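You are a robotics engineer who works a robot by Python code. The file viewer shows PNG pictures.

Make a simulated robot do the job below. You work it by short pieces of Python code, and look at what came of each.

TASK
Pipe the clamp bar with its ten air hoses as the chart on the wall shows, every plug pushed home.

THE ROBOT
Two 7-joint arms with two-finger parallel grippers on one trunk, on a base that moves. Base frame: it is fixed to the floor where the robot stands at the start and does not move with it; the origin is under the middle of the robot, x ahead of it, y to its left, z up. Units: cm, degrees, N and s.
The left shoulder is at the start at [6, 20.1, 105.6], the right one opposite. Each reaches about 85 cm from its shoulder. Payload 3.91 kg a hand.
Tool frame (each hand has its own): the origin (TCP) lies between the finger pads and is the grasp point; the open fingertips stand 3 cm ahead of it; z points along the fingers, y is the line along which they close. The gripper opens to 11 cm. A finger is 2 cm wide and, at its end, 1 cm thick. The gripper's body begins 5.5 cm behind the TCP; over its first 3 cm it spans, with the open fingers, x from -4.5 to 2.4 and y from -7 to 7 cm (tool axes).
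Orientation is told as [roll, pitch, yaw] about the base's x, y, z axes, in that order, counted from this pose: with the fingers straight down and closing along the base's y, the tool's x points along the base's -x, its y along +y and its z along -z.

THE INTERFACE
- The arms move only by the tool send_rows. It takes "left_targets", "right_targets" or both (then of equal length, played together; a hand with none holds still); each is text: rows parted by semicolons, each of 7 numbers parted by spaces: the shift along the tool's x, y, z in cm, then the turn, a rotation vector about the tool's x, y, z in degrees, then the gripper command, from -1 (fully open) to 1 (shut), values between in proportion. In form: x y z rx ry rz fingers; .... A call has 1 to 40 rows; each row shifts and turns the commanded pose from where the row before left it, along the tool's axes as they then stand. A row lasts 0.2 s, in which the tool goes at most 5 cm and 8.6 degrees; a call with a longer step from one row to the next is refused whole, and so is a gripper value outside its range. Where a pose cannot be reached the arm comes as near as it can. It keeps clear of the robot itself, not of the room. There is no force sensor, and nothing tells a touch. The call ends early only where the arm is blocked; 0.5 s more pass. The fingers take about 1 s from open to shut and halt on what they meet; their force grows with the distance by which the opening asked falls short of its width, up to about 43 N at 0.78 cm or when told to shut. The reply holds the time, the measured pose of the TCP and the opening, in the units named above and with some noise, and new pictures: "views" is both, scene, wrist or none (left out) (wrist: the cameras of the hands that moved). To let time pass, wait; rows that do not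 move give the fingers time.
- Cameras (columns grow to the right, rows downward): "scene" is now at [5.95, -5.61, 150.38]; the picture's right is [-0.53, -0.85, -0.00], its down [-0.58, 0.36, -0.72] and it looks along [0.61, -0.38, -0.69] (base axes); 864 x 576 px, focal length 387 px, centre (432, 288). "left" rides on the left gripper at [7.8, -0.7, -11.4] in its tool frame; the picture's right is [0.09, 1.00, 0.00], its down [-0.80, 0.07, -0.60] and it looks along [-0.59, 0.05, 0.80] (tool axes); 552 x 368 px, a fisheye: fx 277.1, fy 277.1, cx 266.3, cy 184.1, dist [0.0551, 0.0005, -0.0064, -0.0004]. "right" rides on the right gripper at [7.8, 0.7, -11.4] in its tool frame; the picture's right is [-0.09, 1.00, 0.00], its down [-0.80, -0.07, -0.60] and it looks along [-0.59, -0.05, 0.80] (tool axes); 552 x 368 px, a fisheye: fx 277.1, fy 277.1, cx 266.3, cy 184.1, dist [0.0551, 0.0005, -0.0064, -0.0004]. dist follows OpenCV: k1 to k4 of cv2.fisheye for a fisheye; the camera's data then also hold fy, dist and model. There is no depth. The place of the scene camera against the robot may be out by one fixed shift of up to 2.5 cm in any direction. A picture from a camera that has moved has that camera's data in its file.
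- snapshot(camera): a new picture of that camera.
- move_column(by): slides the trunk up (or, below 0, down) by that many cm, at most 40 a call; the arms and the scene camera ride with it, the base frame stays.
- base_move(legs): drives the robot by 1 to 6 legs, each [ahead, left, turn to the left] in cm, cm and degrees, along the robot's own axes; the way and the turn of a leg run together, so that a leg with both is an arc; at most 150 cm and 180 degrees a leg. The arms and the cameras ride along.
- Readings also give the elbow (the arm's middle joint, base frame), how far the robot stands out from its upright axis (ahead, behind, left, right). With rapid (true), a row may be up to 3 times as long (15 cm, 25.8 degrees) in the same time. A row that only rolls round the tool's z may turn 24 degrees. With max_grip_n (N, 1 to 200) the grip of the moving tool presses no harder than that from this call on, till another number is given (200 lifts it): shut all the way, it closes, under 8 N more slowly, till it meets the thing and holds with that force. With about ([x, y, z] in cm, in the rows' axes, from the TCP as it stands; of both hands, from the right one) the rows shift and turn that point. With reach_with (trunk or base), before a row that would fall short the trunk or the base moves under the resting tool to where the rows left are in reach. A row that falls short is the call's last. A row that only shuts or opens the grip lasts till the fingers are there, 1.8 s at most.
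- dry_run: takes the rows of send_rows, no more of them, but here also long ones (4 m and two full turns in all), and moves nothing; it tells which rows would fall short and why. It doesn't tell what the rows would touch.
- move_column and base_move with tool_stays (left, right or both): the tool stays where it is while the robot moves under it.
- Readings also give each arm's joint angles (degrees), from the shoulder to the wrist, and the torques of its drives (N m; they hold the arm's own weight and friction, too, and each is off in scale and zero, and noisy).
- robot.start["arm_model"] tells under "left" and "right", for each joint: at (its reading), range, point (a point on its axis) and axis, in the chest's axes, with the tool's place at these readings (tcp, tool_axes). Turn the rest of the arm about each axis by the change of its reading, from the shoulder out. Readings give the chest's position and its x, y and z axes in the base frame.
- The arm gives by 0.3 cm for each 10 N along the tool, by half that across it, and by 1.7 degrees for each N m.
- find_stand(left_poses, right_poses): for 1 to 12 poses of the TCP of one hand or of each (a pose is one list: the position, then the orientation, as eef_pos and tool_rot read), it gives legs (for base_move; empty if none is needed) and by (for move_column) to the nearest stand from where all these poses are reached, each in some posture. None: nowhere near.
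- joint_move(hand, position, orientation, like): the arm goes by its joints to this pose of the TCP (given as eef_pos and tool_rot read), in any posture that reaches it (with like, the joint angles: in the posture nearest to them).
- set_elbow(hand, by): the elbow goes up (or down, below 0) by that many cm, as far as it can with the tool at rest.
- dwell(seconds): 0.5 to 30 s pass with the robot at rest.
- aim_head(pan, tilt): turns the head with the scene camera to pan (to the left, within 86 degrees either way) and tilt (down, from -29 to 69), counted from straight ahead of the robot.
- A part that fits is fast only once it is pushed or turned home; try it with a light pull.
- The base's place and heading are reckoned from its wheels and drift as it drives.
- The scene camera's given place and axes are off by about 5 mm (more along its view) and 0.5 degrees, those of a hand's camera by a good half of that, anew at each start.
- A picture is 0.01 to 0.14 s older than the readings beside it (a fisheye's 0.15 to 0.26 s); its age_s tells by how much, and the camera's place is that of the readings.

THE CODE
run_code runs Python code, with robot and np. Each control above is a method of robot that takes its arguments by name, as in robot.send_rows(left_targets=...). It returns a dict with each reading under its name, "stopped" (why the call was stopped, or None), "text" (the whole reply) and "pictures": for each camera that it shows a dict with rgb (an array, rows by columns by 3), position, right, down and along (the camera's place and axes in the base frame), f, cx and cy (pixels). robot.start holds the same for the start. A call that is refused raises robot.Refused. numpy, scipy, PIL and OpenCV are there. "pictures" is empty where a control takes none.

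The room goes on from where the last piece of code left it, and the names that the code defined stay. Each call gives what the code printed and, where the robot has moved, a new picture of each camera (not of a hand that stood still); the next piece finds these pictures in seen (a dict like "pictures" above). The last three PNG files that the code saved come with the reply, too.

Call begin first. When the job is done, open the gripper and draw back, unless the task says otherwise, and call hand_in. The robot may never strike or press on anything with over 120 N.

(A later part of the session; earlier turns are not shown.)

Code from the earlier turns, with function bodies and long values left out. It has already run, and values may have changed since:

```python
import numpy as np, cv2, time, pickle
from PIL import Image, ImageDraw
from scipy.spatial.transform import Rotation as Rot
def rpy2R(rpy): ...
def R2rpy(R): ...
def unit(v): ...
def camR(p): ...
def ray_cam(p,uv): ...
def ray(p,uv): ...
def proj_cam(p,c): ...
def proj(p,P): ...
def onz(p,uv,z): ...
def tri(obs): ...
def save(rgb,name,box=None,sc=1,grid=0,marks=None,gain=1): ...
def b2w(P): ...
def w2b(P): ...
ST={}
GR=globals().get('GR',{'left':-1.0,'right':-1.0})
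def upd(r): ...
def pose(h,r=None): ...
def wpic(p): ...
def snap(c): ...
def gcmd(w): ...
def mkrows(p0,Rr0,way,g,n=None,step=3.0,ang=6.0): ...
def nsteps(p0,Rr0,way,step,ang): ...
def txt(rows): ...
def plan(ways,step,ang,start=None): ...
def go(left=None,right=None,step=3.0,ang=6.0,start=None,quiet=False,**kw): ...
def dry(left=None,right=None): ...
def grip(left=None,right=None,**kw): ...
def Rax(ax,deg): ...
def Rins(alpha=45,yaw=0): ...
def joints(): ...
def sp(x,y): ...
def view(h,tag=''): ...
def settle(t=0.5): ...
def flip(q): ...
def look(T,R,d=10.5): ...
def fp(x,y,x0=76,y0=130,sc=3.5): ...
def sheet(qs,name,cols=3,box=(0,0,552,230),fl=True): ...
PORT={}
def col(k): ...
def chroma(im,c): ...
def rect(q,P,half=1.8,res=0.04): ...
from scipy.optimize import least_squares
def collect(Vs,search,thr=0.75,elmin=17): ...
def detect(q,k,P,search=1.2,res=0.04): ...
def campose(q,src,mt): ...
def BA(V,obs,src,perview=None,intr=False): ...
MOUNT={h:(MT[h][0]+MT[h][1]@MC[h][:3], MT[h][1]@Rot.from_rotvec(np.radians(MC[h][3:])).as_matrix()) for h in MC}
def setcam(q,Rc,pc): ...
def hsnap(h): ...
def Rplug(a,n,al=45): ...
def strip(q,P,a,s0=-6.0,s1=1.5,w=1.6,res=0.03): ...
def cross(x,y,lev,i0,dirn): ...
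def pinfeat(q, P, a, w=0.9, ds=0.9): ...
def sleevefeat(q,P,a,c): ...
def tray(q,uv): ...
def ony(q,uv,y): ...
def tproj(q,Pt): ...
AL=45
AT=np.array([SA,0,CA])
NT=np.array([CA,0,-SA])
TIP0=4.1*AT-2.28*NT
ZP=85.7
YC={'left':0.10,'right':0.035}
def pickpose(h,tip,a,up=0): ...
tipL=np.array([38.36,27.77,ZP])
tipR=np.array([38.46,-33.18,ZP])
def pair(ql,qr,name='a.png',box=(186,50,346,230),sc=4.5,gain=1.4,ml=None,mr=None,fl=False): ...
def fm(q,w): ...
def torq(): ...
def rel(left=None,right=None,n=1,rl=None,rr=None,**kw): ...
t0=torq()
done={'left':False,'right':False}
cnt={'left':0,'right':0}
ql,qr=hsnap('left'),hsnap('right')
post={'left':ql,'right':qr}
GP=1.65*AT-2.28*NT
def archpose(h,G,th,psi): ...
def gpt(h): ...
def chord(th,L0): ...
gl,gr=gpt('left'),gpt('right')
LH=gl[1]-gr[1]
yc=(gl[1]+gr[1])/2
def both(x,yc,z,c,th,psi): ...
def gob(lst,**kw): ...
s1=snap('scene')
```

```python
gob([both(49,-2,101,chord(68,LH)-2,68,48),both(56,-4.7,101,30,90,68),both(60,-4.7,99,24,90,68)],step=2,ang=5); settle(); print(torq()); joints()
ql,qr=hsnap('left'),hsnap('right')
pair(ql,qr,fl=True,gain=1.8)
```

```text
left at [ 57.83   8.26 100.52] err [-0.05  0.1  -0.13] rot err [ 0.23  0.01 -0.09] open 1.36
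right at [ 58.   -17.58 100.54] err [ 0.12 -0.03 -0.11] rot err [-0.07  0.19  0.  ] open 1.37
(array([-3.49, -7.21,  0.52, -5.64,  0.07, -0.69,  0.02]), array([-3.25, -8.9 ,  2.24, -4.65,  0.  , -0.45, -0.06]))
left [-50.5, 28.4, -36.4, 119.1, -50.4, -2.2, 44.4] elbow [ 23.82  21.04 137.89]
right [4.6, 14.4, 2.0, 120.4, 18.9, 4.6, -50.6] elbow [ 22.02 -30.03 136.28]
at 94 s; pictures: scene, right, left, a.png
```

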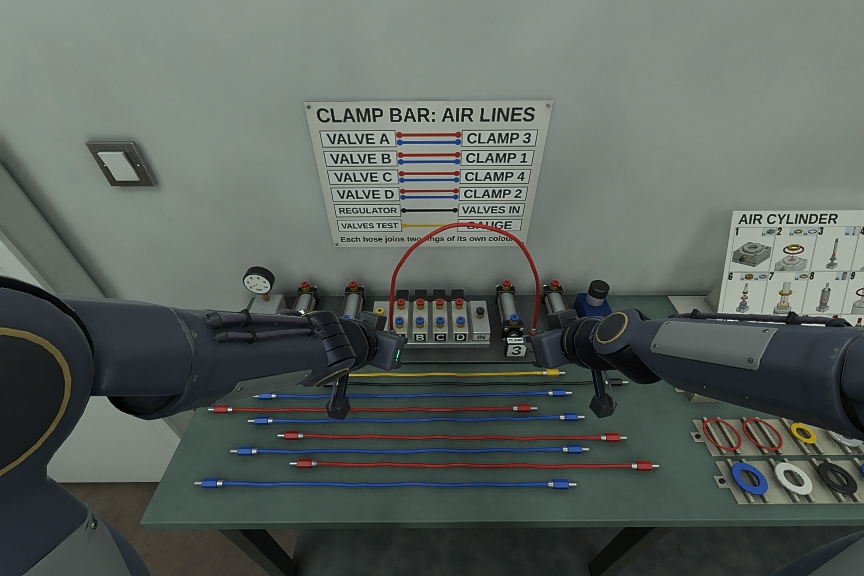

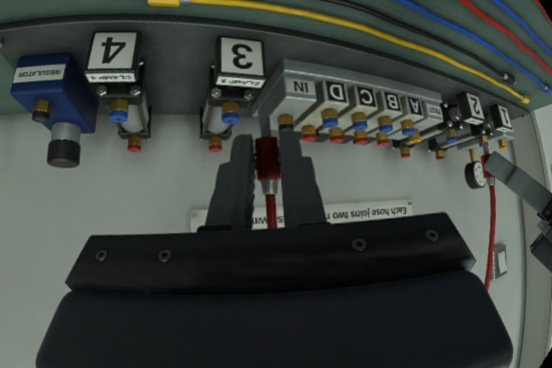

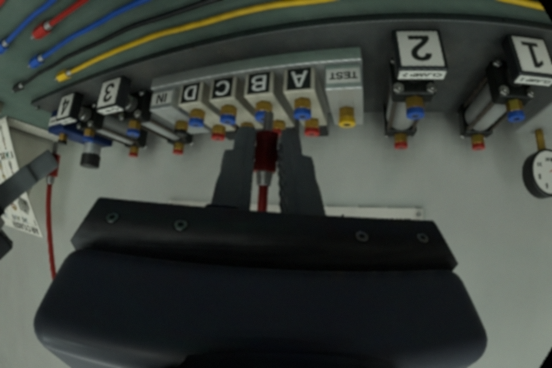

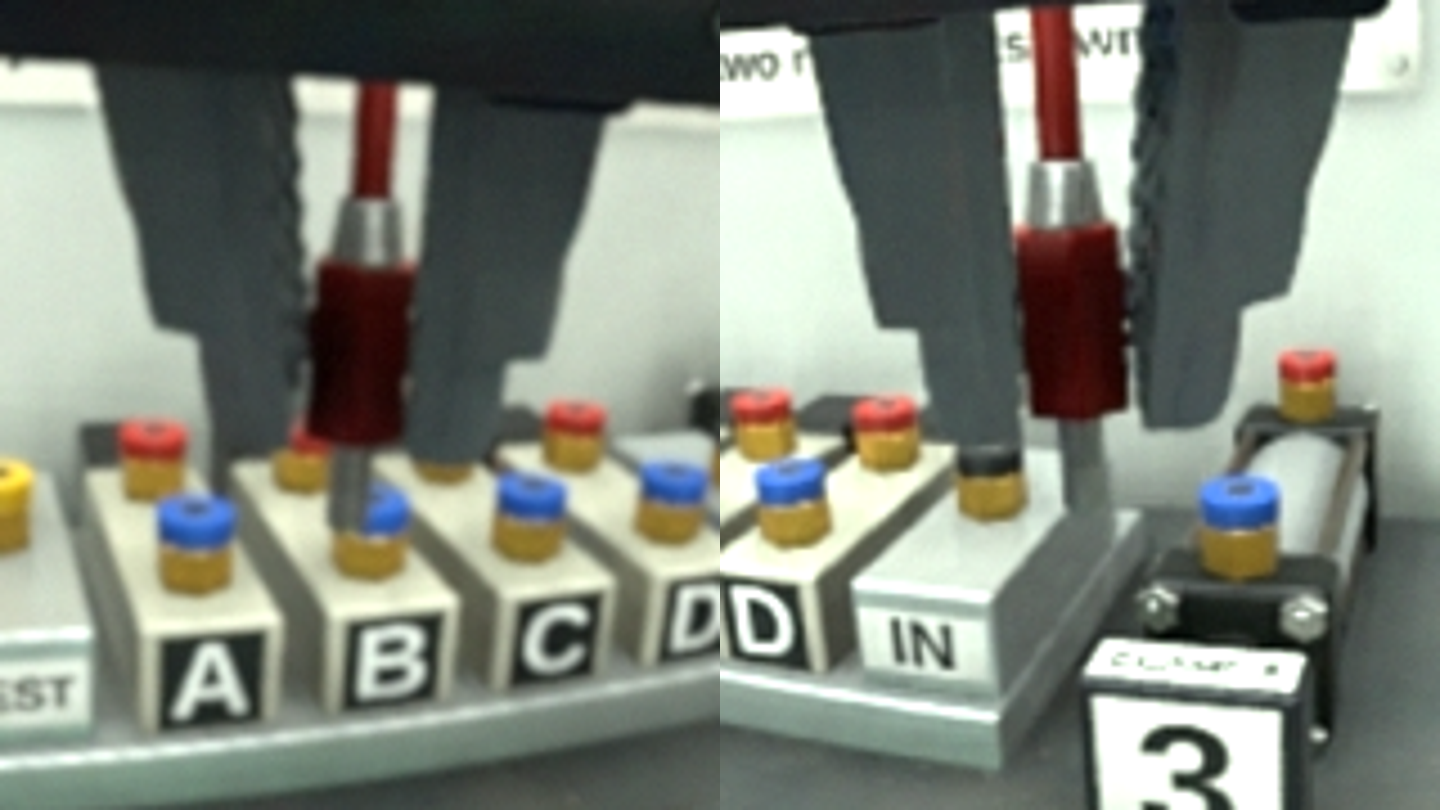

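```python
TIP={}
for h,tp,a in(('left',tipL,[0,1,0]),('right',tipR,[0,-1,0])):
    q=post[h]; uv,d=pinfeat(q,tp,np.array(a,float),w=0.55); X=onz(q,uv,ZP+0.03); Xt=q['R'].T@(X-q['tcp']); TIP[h]=Xt
    print(h,uv,np.array([Xt@AT,Xt[1],Xt@NT]),d)
def outline(q,tip,a):
    t=unit(np.cross(a,tip-q['position'])); pts=[]
    for s,w in((0,.21),(-1.25,.21),(-1.25,.7),(-3.65,.7),(-3.65,.5),(-4.6,.38)):
        pts+= [tip+s*a+w*t,tip+s*a-w*t]
    return list(proj(q,np.array(pts)))
def plugw(q): return q['tcp']+q['R']@TIP[q['cam']], q['R']@AT
def crop(q,c,w,hh,sc,marks=None,gain=1.8):
    return np.array(save(q,None,(int(c[0])-w,int(c[1])-hh,int(c[0])+w,int(c[1])+hh),sc,marks=marks,gain=gain).rotate(180))
ims=[]
for q,o in((ql,ql),(qr,ql),(ql,qr),(qr,qr)):
    tp,a=plugw(o); c=proj(q,tp-2*a)
    ims.append(crop(q,c,22,50,8,outline(q,tp,a)))
Image.fromarray(np.hstack(ims)).save('a.png')
```

```text
left [267.26 112.01] [ 4.06  0.02 -2.19] {'se': np.float64(-0.0449809104988933), 'sb': np.float64(-1.210414117469753), 'tc': np.float64(0.04088401512034613), 'w': np.float64(0.2831426931438531), 'peak': np.float32(180.57143)}
right [265.45 116.85] [ 4.01  0.1  -2.15] {'se': np.float64(-0.05702095904610395), 'sb': np.float64(-1.209018983605116), 'tc': np.float64(-0.04371753881864227), 'w': np.float64(0.29417928262318455), 'peak': np.float32(192.85715)}
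at 94 s; pictures: a.png
```

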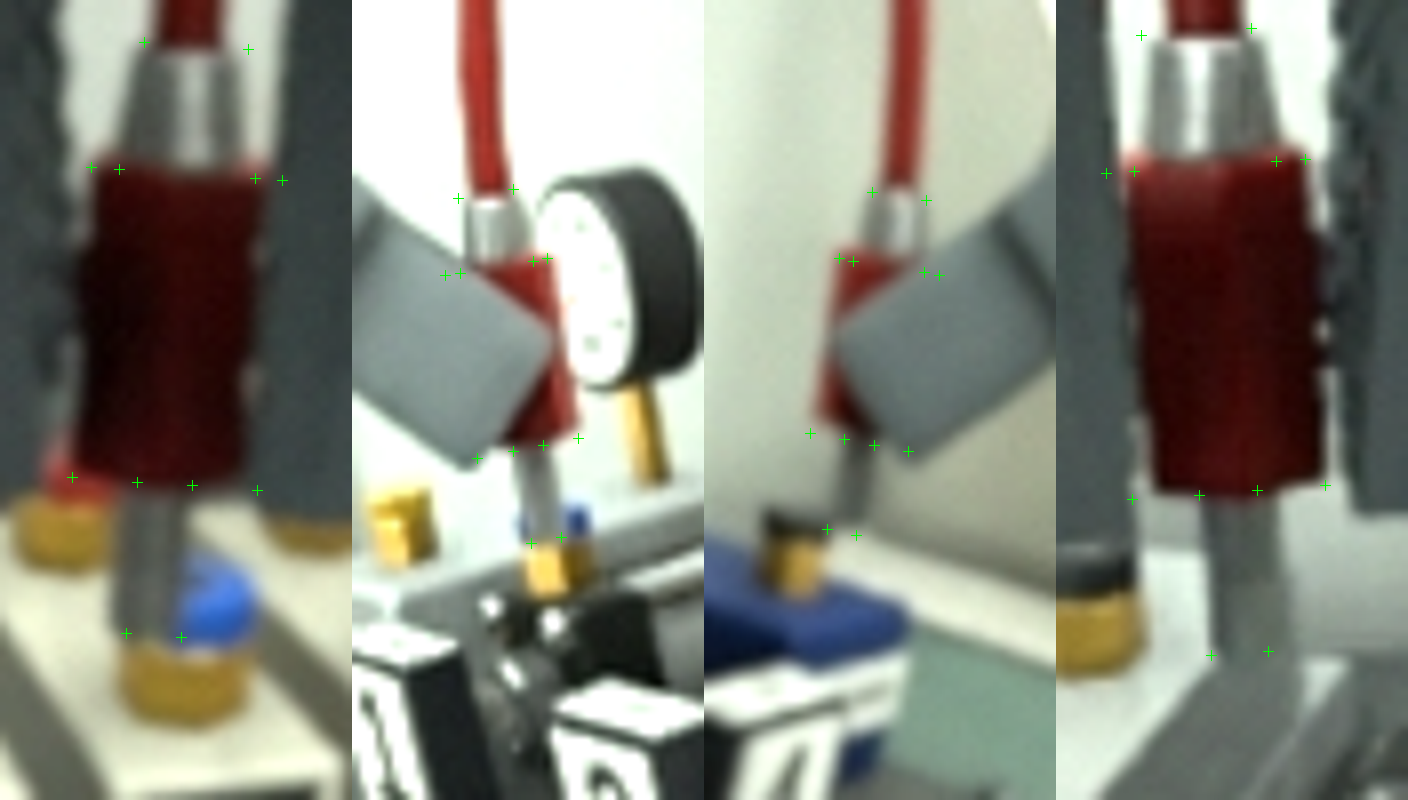

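```python
YAW={'left':-22,'right':22}
def inspose(h,P,up,yaw=None):
    R=Rins(AL,YAW[h] if yaw is None else yaw); return (np.array(P,float)+[0,0,up]-R@TIP[h],R)
print(dry(left=[inspose('left',PORT['Ar'],5),inspose('left',PORT['Ar'],-1.5)],right=[inspose('right',PORT['3r'],5),inspose('right',PORT['3r'],-1.5)]))
go(left=inspose('left',PORT['Ar'],5),right=inspose('right',PORT['3r'],5),step=2); settle(); joints(); print(torq())
def localize(q,skip=(),search=0.5,verbose=True):
    o=[]
    for k in PORT:
        if k in skip: continue
        d=detect(q,k,PORT[k],search)
        if d and d[1]>(0.55 if col(k)=='k' else 0.8): o.append((k,d[0],d[2]))
    if not o: print('no ports'); return q
    Pp=np.array([PORT[x[0]] for x in o]); UV=np.array([x[1] for x in o]); Rc,pc=camR(q),q['position'].copy()
    def f(e):
        R=Rot.from_rotvec(np.radians(e[3:])).as_matrix()@Rc
        return np.r_[(proj_cam(q,(Pp-pc-e[:3])@R)-UV).ravel()/0.15,e[:3]/0.1,e[3:]/0.12]
    s=least_squares(f,np.zeros(6),loss='soft_l1',f_scale=1.5); e=s.x
    q2=setcam(dict(q),Rot.from_rotvec(np.radians(e[3:])).as_matrix()@Rc,pc+e[:3])
    q2['R']=camR(q2)@MOUNT[q['cam']][1].T; q2['tcp']=q2['position']-q2['R']@MOUNT[q['cam']][0]
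    if verbose: print(q['cam'],'loc',e,{x[0]:round(float(r),1) for x,r in zip(o,0.15*np.linalg.norm(s.fun[:-6].reshape(-1,2),axis=1))})
    return q2
def four(ql,qr,name='a.png',extra=None):
    ims=[]
    for q,o in((ql,ql),(qr,ql),(ql,qr),(qr,qr)):
        tp,a=plugw(o); c=proj(q,tp-1.3*a)
        m=outline(q,tp,a)
        if extra: m.append(proj(q,PORT[extra[o['cam']]]))
        ims.append(crop(q,c,24,58,7.5,m))
    Image.fromarray(np.hstack(ims)).save(name)
ql,qr=localize(hsnap('left')),localize(hsnap('right'))
print(plugw(ql),plugw(qr)); four(ql,qr)
```

```text
every row is in reach
left at [ 73.7    8.11 101.3 ] err [-0.09  0.11  0.02] rot err [-0.29  0.22  0.25] open 1.36
right at [ 79.78 -17.56 101.33] err [-0.19 -0.05  0.12] rot err [-0.2  -0.08 -0.51] open 1.37
left [-10.3, 42.0, 6.2, 84.4, -44.3, 18.1, 22.4] elbow [ 36.16  27.29 130.61]
right [-3.4, 44.8, -8.4, 69.2, 14.5, 25.4, -40.4] elbow [ 37.51 -24.86 128.82]
(array([ -5.28, -14.43,   2.98,  -6.14,  -0.07,  -0.84,  -0.01]), array([ -6.1 , -16.59,   1.78,  -6.04,   0.2 ,  -0.59,  -0.06]))
left loc [ 0.05 -0.12 -0.09  0.12 -0.01  0.05] {'2r': 0.0, 'T': 0.1, 'Ar': 0.1, 'Dr': 0.1, 'Cr': 0.0, 'Db': 0.1, 'Cb': 0.1, 'Br': 0.1}
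right loc [ 0.12 -0.19 -0.06  0.06 -0.04  0.  ] {'Dr': 0.1, 'Cr': 0.1, 'Cb': 0.3, '3r': 0.0, '4r': 0.1, 'Br': 0.1}
(array([75.81,  7.19, 97.11]), array([-0., -0., -1.])) (array([ 81.9 , -16.88,  97.25]), array([ 0., -0., -1.]))
at 98 s; pictures: scene, right, left, a.png
```

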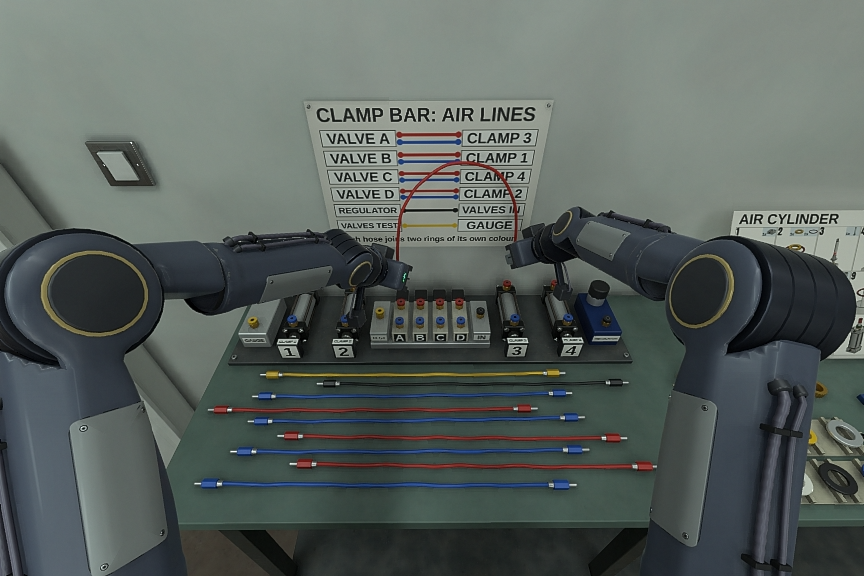

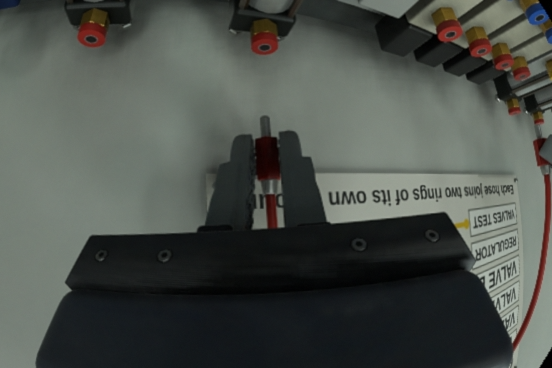

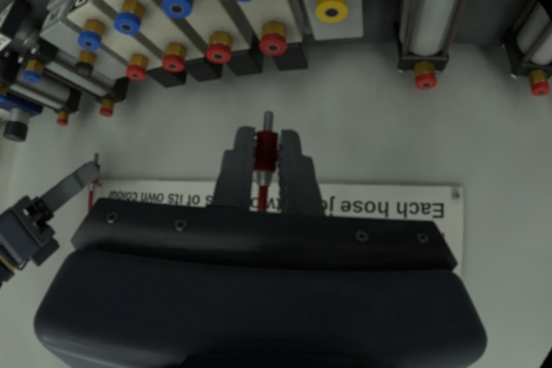

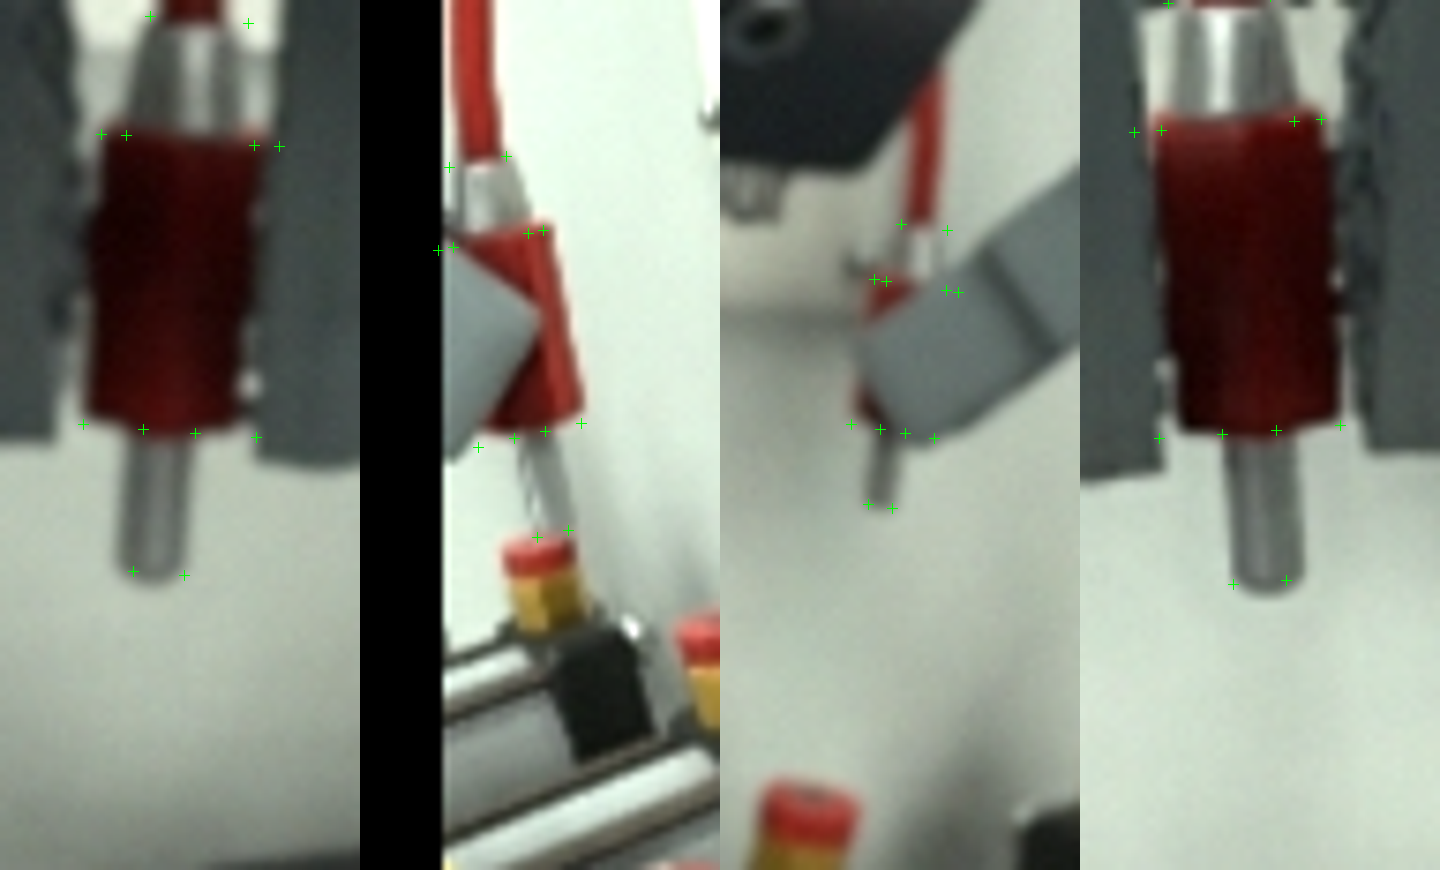

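```python
def ayn(a,y,n): return a*AT+n*NT+np.array([0,y,0])
TIP={'left':ayn(4.13,0.09,-2.22),'right':ayn(4.08,0.04,-2.15)}
USED=set()
def align(tg,up,it=3,tol=0.03):
    for i in range(it+1):
        Q={h:localize(hsnap(h),USED,verbose=(i==0)) for h in tg}; d={}; rv={}
        for h in tg:
            tp,a=plugw(Q[h]); d[h]=PORT[tg[h]]+[0,0,up]-tp
            print(h,'tip off',-d[h],'axis',np.degrees(a[:2]))
        if i==it or max(np.linalg.norm(d[h][:2]) for h in tg)<tol: break
        rel(**d); settle()
    return Q
TG={'left':'Ar','right':'3r'}
go(left=inspose('left',PORT['Ar'],0.9),right=inspose('right',PORT['3r'],0.9),step=1.2); settle()
Q=align(TG,0.7); four(Q['left'],Q['right'],extra=TG); print(torq())
```

```text
left at [73.74  7.91 97.  ] err [ 0.   -0.03 -0.25] rot err [ 0.33 -0.13  0.35] open 1.36
right at [ 80.16 -17.37  96.98] err [ 0.21  0.09 -0.2 ] rot err [-0.07 -0.03  0.03] open 1.37
left loc [ 0.05 -0.06 -0.    0.01 -0.12 -0.04] {'2b': 0.0, 'T': 0.1, 'Ar': 0.2, 'Cr': 0.1, 'Cb': 0.1, 'Br': 0.2, 'Bb': 0.1, 'Ab': 0.1}
right loc [-0.04 -0.24  0.09 -0.02 -0.04 -0.06] {'I': 0.1, 'Dr': 0.1, 'Cr': 0.0, '3r': 0.1, '4r': 0.1}
left tip off [ 0.06 -0.07  0.02] axis [0.25 0.34]
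right tip off [ 0.19 -0.16  0.09] axis [ 0.06 -0.08]
left tip off [-0.01  0.01  0.04] axis [0.26 0.36]
right tip off [-0.01  0.01 -0.02] axis [-0.05 -0.1 ]
(array([ -5.78, -14.92,   2.45,  -5.94,   0.01,  -0.85,  -0.01]), array([ -6.23, -17.05,   2.27,  -5.68,   0.17,  -0.53,  -0.06]))
at 101 s; pictures: scene, right, left, a.png
```

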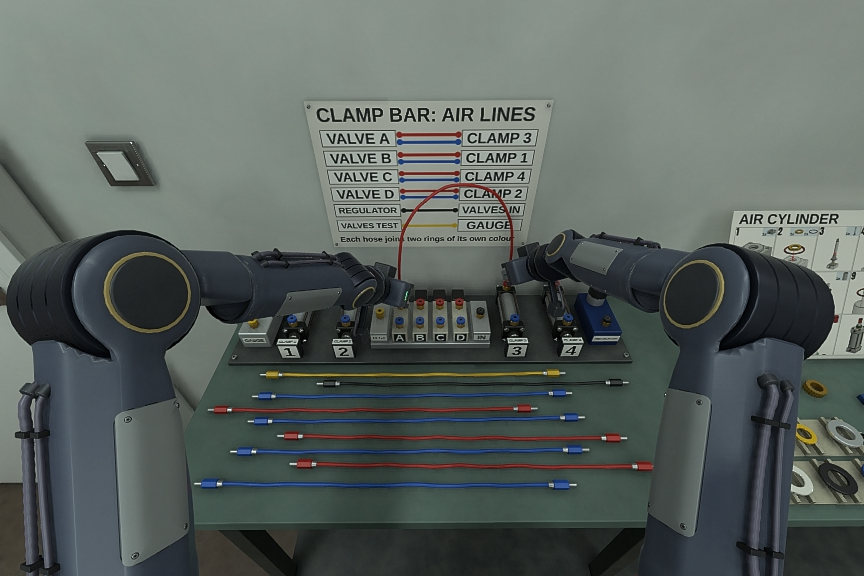

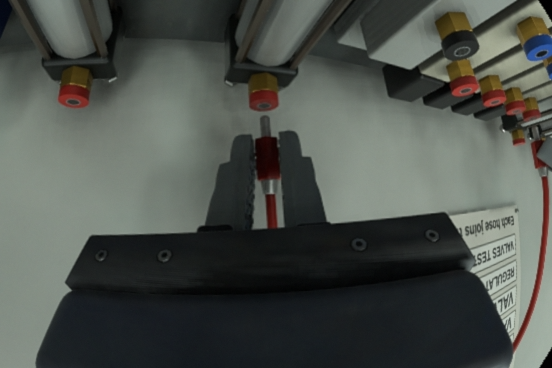

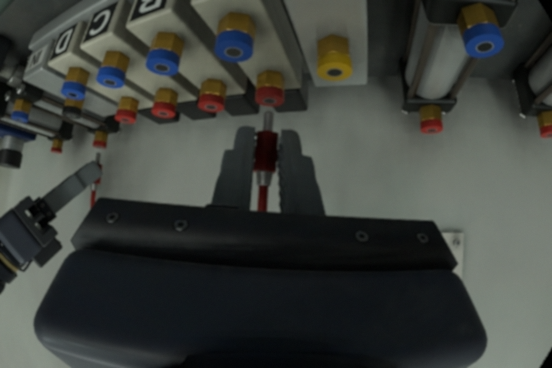

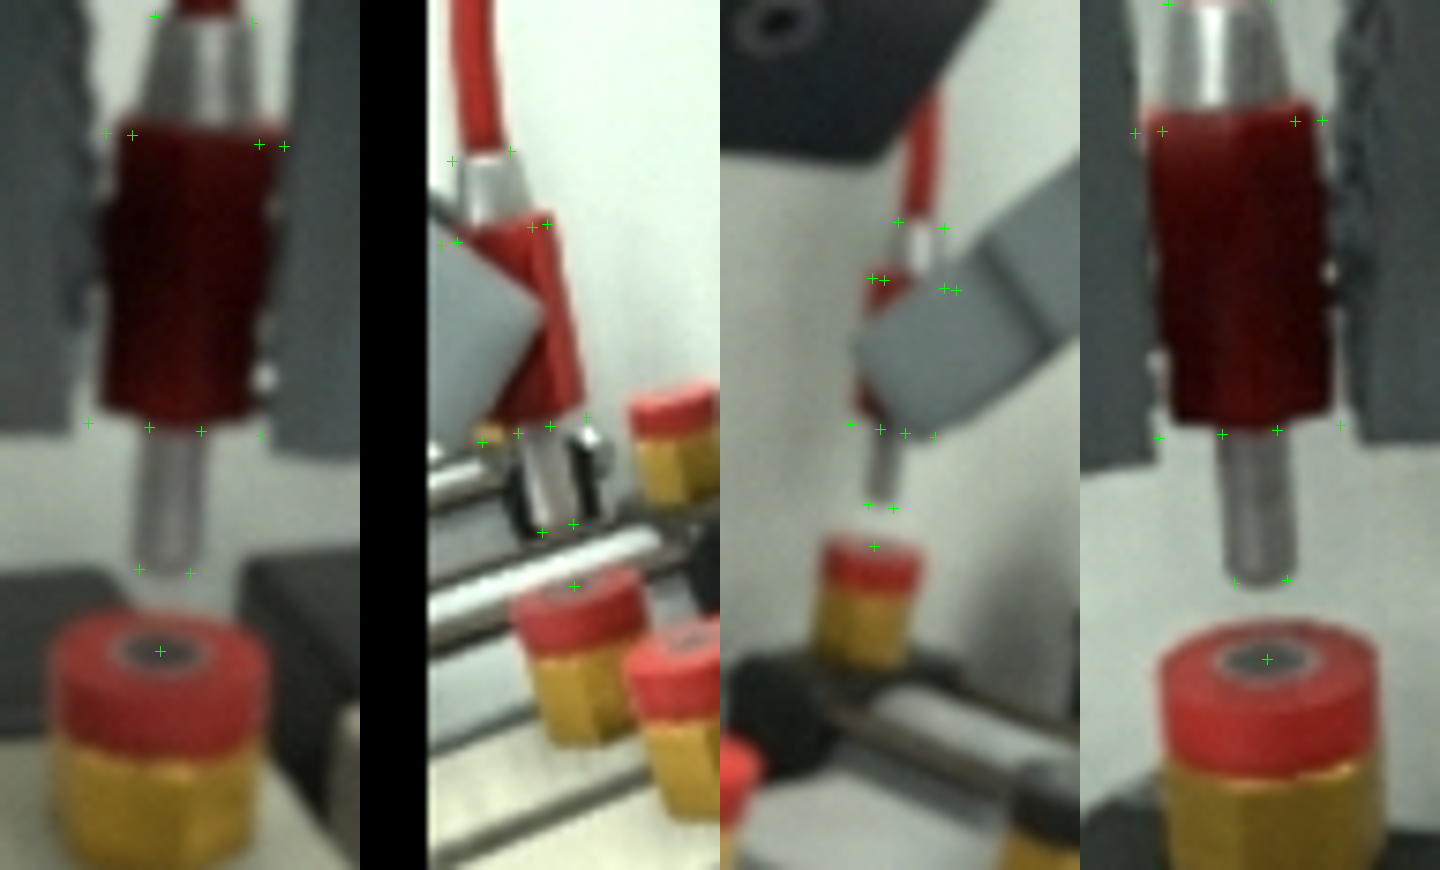

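```python
AM=robot.start['arm_model']
def fk(h,qj):
    m=AM[h]; R=np.eye(3); t=np.zeros(3); pts=[];axs=[]
    for i in range(7):
        p=R@np.array(m['point'][i])+t; ax=R@unit(m['axis'][i]); pts.append(p); axs.append(ax)
        dR=Rot.from_rotvec(np.radians(qj[i]-m['at'][i])*ax).as_matrix(); R=dR@R; t=dR@(t-p)+p
    return np.array(pts),np.array(axs),R@np.array(m['tcp'])+t,R@np.array(m['tool_axes']).T
SIG=np.array([0.25,0.3,0.18,0.22,0.03,0.03,0.025])
def tq(h): return np.array(ST[h+'_joint torques'])
def force(h,t0,t=None,pt=None):
    pts,axs,tcp,Rt=fk(h,ST[h+'_joint angles']); tip=tcp+Rt@(TIP[h] if pt is None else pt)
    J=np.cross(axs,(tip-pts)/100); t=tq(h) if t is None else t
    F=np.linalg.lstsq(J/SIG[:,None],-(t-t0)/SIG,rcond=None)[0]; return F   # chest axes ~ W
def tqavg(h,n=4):
    o=[]
    for i in range(n): upd(robot.snapshot(camera=h)); o.append(tq(h))
    return np.mean(o,0)
h='left'; t0=tqavg(h); print(t0); p0=pose(h)[0]; cz=0; ims=[]
for i in range(12):
    rel(**{h:[0,0,-0.2]}); cz+=0.2; F=force(h,t0); q=hsnap(h); ims.append(crop(q,(268,125),24,50,3.3))
    print(round(cz,2),pose(h)[0]-p0,F)
    if F[2]>12 or np.linalg.norm(F[:2])>8: break
Image.fromarray(np.hstack(ims)).save('a.png')
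```

```text
[ -5.78 -14.92   2.45  -5.94   0.01  -0.85  -0.01]
0.2 [ 0.05  0.08 -0.25] [-1.08  0.21  0.58]
0.4 [ 0.15 -0.03 -0.42] [-1.43  0.3   1.1 ]
0.6 [ 0.19  0.05 -0.79] [-1.33  0.72  1.3 ]
0.8 [ 0.05 -0.06 -0.76] [-1.35  0.36  1.07]
1.0 [ 0.04  0.05 -1.18] [-0.56  1.39  1.22]
1.2 [ 0.11  0.09 -1.23] [-2.03  1.64  3.16]
1.4 [ 0.15  0.14 -1.22] [-1.67  1.64  4.78]
1.6 [ 0.05  0.03 -1.57] [0.36 0.6  3.15]
1.8 [ 0.05  0.15 -1.62] [-0.58  0.69  5.34]
2.0 [ 0.05  0.15 -1.66] [-4.22  1.61  8.17]
2.2 [-0.02  0.06 -1.69] [-2.24  1.33  9.98]
2.4 [ 0.06  0.04 -1.82] [-2.66  1.19 11.14]
at 107 s; pictures: scene, left, a.png
```

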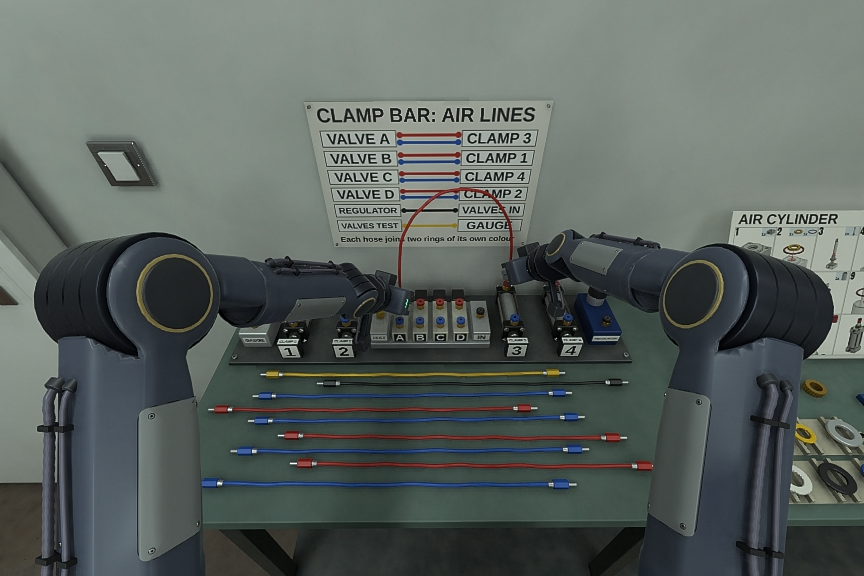

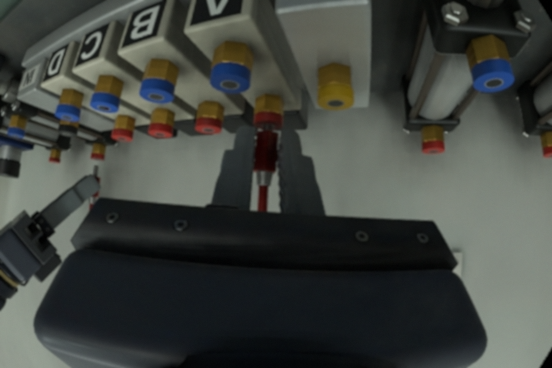

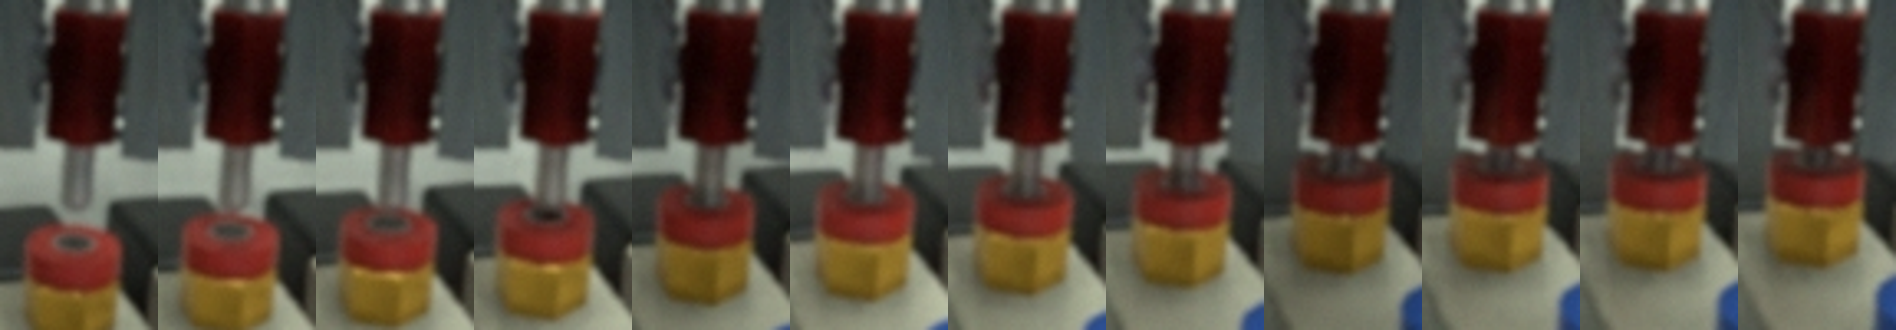

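```python
ims=[]
for i in range(8):
    rel(**{h:[0,0,-0.2]}); cz+=0.2; settle(); F=force(h,t0); q=hsnap(h); ims.append(crop(q,(268,135),24,50,4.5,gain=2.2))
    print(round(cz,2),pose(h)[0]-p0,F)
    if F[2]>24 or np.linalg.norm(F[:2])>10: break
Image.fromarray(np.hstack(ims)).save('a.png')
```

```text
2.6 [ 0.09 -0.01 -2.22] [-3.3   1.39  9.35]
2.8 [ 0.01  0.09 -2.27] [-1.77  1.25  9.87]
3.0 [ 0.    0.09 -2.28] [-1.66  1.66 13.43]
3.2 [-0.01  0.09 -2.29] [-2.23  2.38 17.17]
3.4 [-0.02  0.1  -2.31] [-1.77  1.86 19.1 ]
3.6 [-0.02  0.1  -2.32] [-1.35  1.64 21.58]
3.8 [ 0.01  0.09 -2.43] [-2.44  1.77 25.42]
at 113 s; pictures: scene, left, a.png
```

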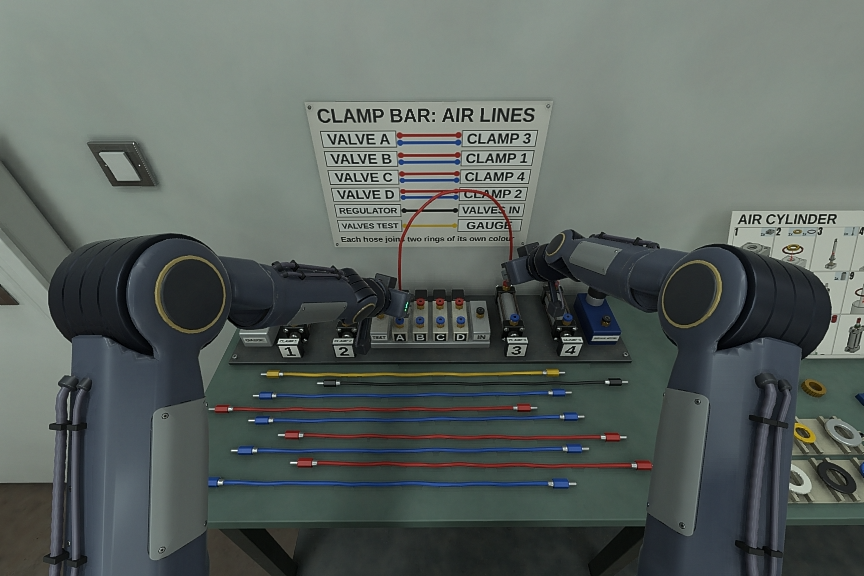

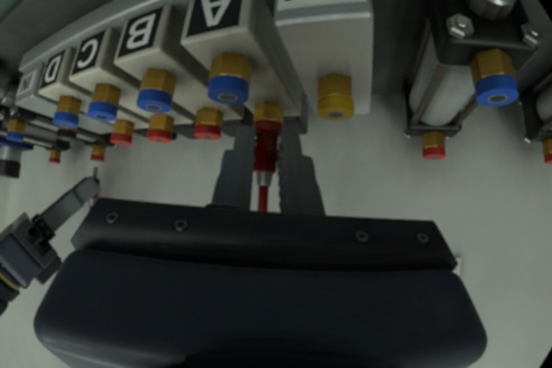

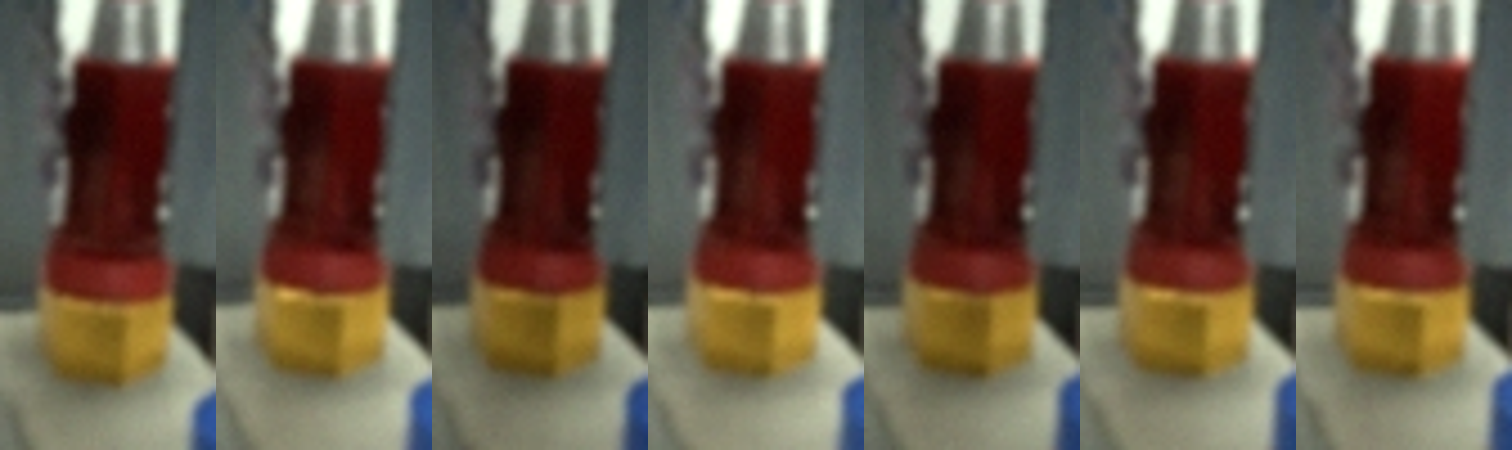

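```python
rel(**{h:[0,0,1.5]},n=3); cz-=1.5; settle(); print(round(cz,2),pose(h)[0]-p0,force(h,t0)); ims=[crop(hsnap(h),(268,135),24,50,4.5,gain=2.2)]
for i in range(5):
    rel(**{h:[0,0,0.2]}); cz-=0.2; F=force(h,t0); print(round(cz,2),pose(h)[0]-p0,F); ims.append(crop(hsnap(h),(268,135),24,50,4.5,gain=2.2))
    if F[2]<-7: break
settle(); ims.append(crop(hsnap(h),(268,135),24,50,4.5,gain=2.2))
rel(**{h:[0,0,cz-2.3]}); cz=2.3; settle(); print(pose(h)[0]-p0,force(h,t0))
ims.append(crop(hsnap(h),(268,135),24,50,4.5,gain=2.2))
Image.fromarray(np.hstack(ims)).save('a.png')
```

```text
2.3 [ 0.16 -0.01 -2.29] [-2.83  2.24  2.63]
2.1 [ 0.17 -0.01 -2.28] [-0.62  0.63 -1.78]
1.9 [ 0.18 -0.02 -2.27] [-0.45  1.47 -5.65]
1.7 [ 0.19 -0.03 -2.26] [-0.38  1.82 -9.08]
[ 0.18  0.14 -2.2 ] [-4.81  4.57 -0.2 ]
at 117 s; pictures: scene, a.png
```

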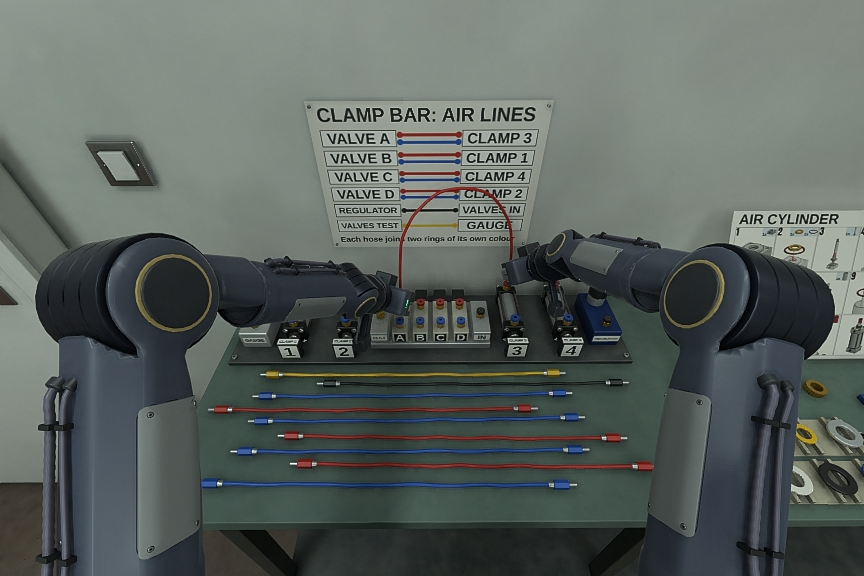

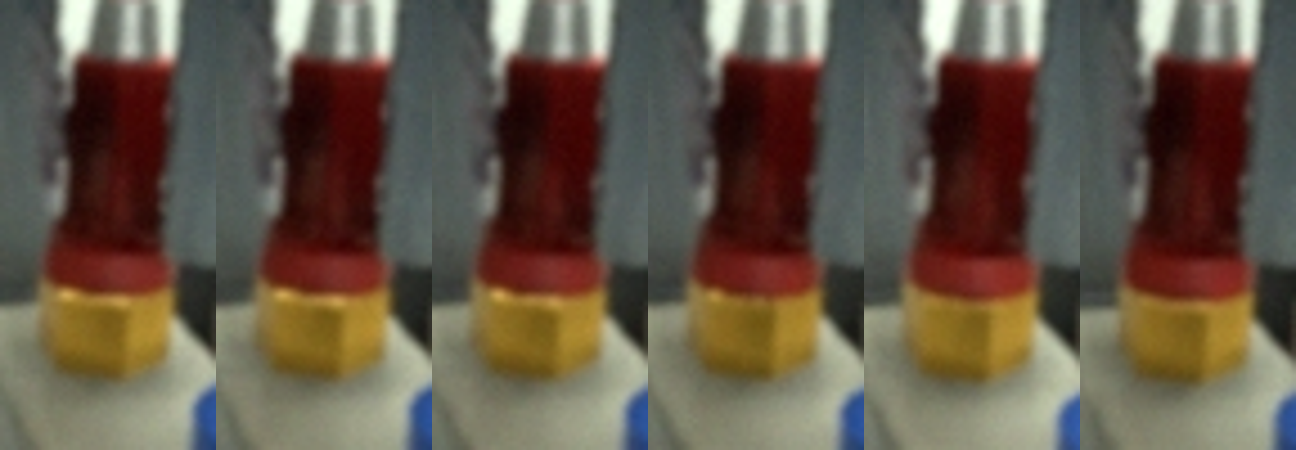

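```python
LOG={}
def insert(h,k,up=0.7,fmax=23):
    t0=tqavg(h,1); p0=pose(h)[0]; cz=0; log=[]; ims=[]
    def shot(): ims.append(crop(hsnap(h),(267,135),22,48,3.6,gain=2.2))
    def step(d,n=1):
        nonlocal cz
        rel(**{h:[0,0,-d]},n=n); cz+=d; F=force(h,t0); dz=p0[2]-pose(h)[0][2]
        log.append('%.1f:%.2f/%.0f'%(cz,dz,F[2])); return F,dz
    shot(); ok=False
    step(up-0.2,2)
    while cz<up+3.6:
        F,dz=step(0.25)
        if abs(cz-up-0.55)<0.01: shot()
        if dz<up+0.55 and F[2]>7.5: print(h,k,'NOT ENTERING',F); break
        if np.linalg.norm(F[:2])>13: print(h,k,'SIDE FORCE',F); break
        if F[2]>fmax: ok=True; break
    settle(); shot(); Fm=force(h,t0); dzm=p0[2]-pose(h)[0][2]
    if ok and dzm>up+1.3:
        zc=cz-Fm[2]*0.06
        F,dz=step(zc-cz,3)
        for i in range(6):
            F,dz=step(-0.2)
            if F[2]<-6.5: break
        settle(); shot(); Fp=force(h,t0); dzp=p0[2]-pose(h)[0][2]
        step(-Fp[2]*0.055)
        ok=Fp[2]<-5 and dzp>up+1.2
        print(h,k,'push %.0f N depth %.2f; pull %.0f N depth %.2f'%(Fm[2],dzm-up,Fp[2],dzp-up),'lat',Fm[:2],'OK' if ok else 'DOUBT')
        if ok: USED.add(k)
    else:
        ok=False; print(h,k,'not seated',Fm,dzm-up)
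        step(-max(0,Fm[2])*0.055,2)
    print(' '.join(log)); LOG[k]=(log,ims,t0,p0,cz); return ok
USED.add('Ar')
Q=align({'right':'3r'},0.7)
ok=insert('right','3r')
Image.fromarray(np.hstack(LOG['3r'][1])).save('a.png')
```

```text
right loc [ 0.02 -0.15 -0.04 -0.02 -0.06 -0.01] {'I': 0.1, 'Dr': 0.1, 'Cr': 0.1, 'Db': 0.3, '3r': 0.1, '4r': 0.0}
right tip off [-0.05  0.04  0.02] axis [-0.01 -0.12]
right tip off [-0.03 -0.06  0.03] axis [ 0.03 -0.12]
right tip off [-0.03 -0.06  0.02] axis [ 0.02 -0.12]
right tip off [0.07 0.05 0.02] axis [-0.01 -0.11]
right 3r push 23 N depth 1.46; pull -10 N depth 1.45 lat [-7.9  -1.05] OK
0.5:0.45/1 0.8:0.69/-1 1.0:0.94/2 1.2:1.06/3 1.5:1.33/4 1.8:1.46/6 2.0:1.58/8 2.2:1.63/11 2.5:1.79/14 2.8:2.12/12 3.0:2.13/16 3.2:2.15/21 3.5:2.16/24 2.1:2.11/3 1.9:2.10/-1 1.7:2.09/-6 1.5:2.17/-10 2.1:2.16/0
at 131 s; pictures: scene, right, a.png
```

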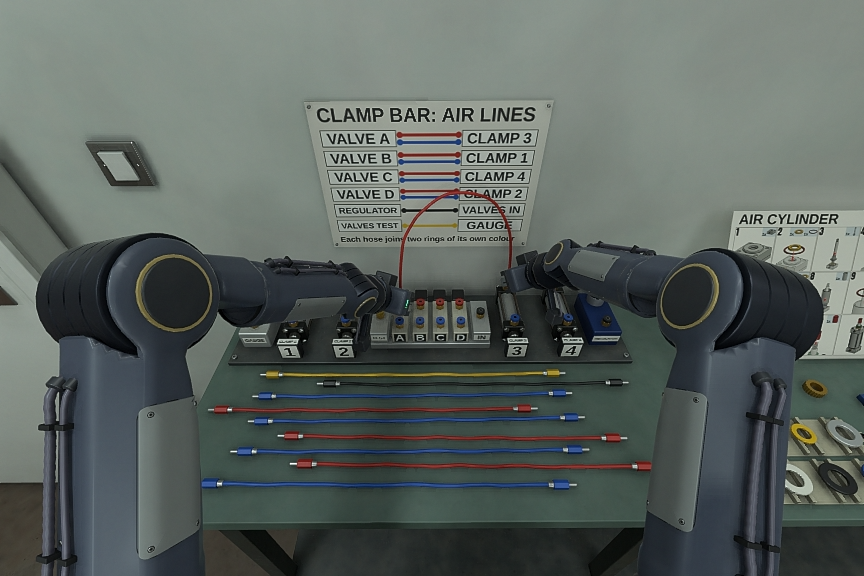

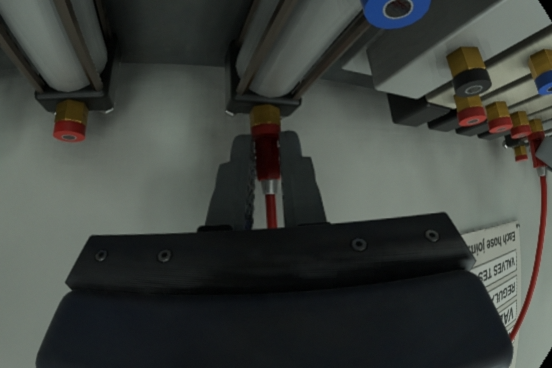

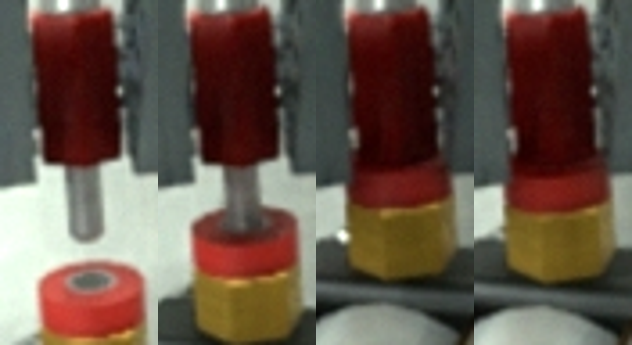

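```python
def release(hs=('left','right'),w=2.5):
    grip(**{h:w for h in hs})
    ws={}
    for h in hs:
        p,R=pose(h); ws[h]=[(p+2.5*(R@NT)+[0,0,1.0],R),(p+8*(R@NT)+[0,0,4.0],R)]
    go(**ws,step=1.5,quiet=True); settle()
release()
ql,qr=hsnap('left'),hsnap('right')
pair(ql,qr,box=(166,10,366,210),sc=3.6,fl=True,gain=1.7)
go(left=([54,28,104],Rins(35,-10)),right=([54,-26,104],Rins(35,10)))
joints()
```

```text
left at [ 53.95  28.11 104.06] err [-0.05  0.11  0.06] rot err [-0.28 -0.16  0.13] open 2.55
right at [ 54.04 -25.94 103.98] err [ 0.04  0.06 -0.02] rot err [ 0.23  0.14 -0.23] open 2.54
left [10.7, 3.5, 6.5, 118.9, -22.0, 23.2, -2.9] elbow [ 15.81  34.23 137.07]
right [-16.1, 3.7, -25.6, 117.3, -9.8, 23.7, -17.2] elbow [ 16.22 -28.89 137.65]
at 136 s; pictures: scene, right, left, a.png
```

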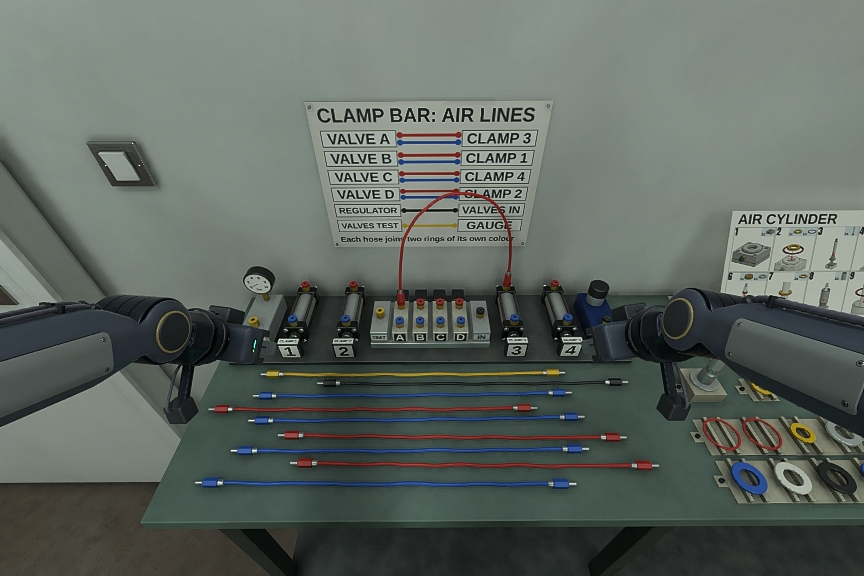

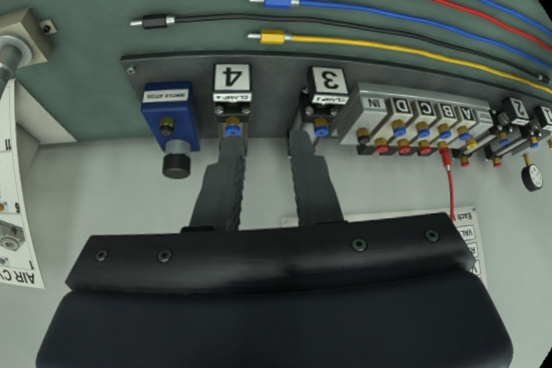

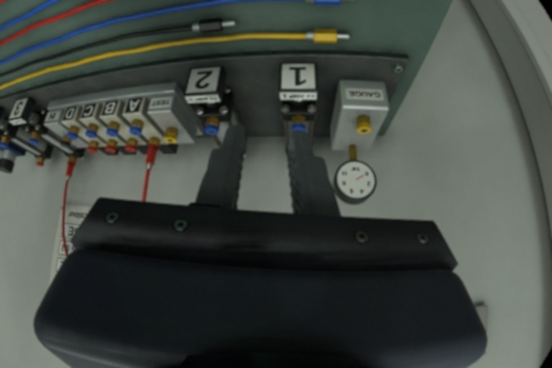

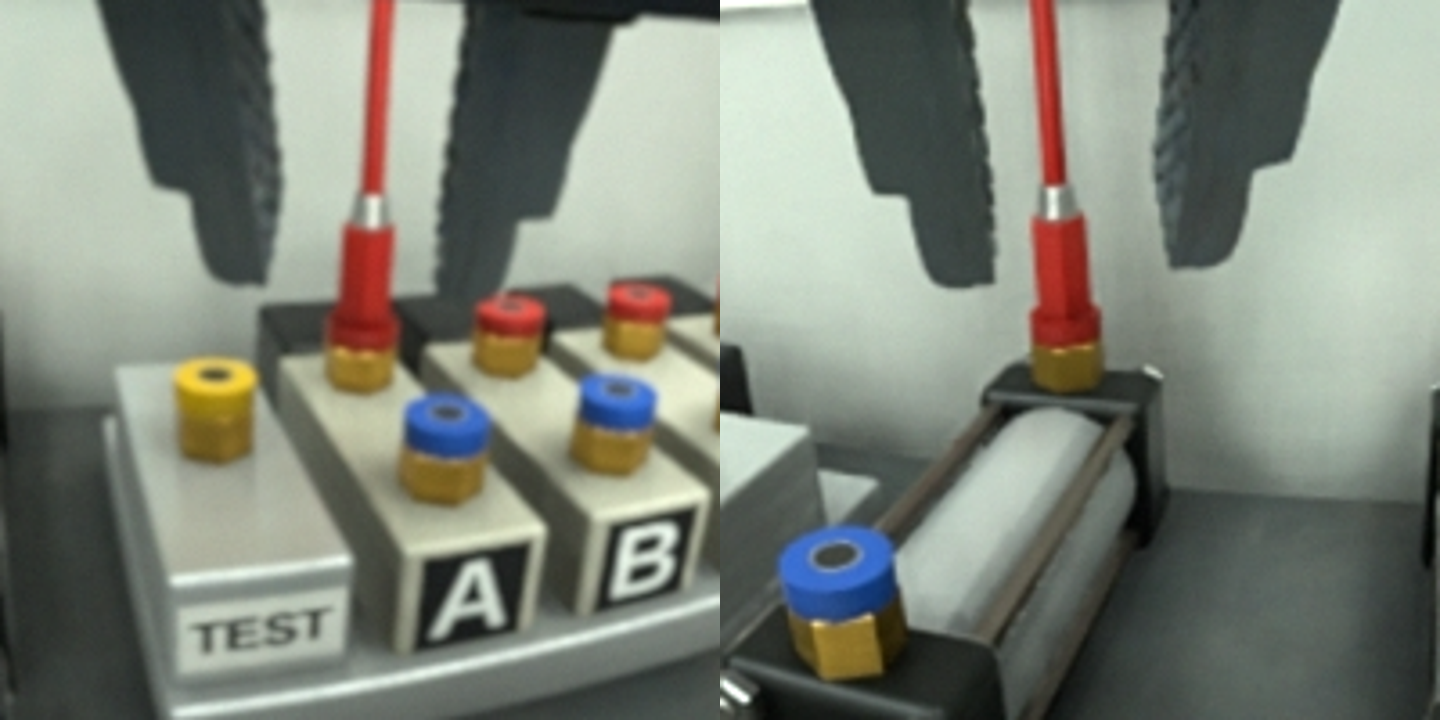

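```python
S1=snap('scene')
save(S1,'a.png',(180,360,440,500),6,grid=10,gain=1.3); save(S1,'b.png',(480,360,680,500),6,grid=10,gain=1.3); save(S1,'c.png',(330,270,530,350),7,grid=10,gain=1.3)
```

```text
at 136 s; pictures: a.png, b.png, c.png
```

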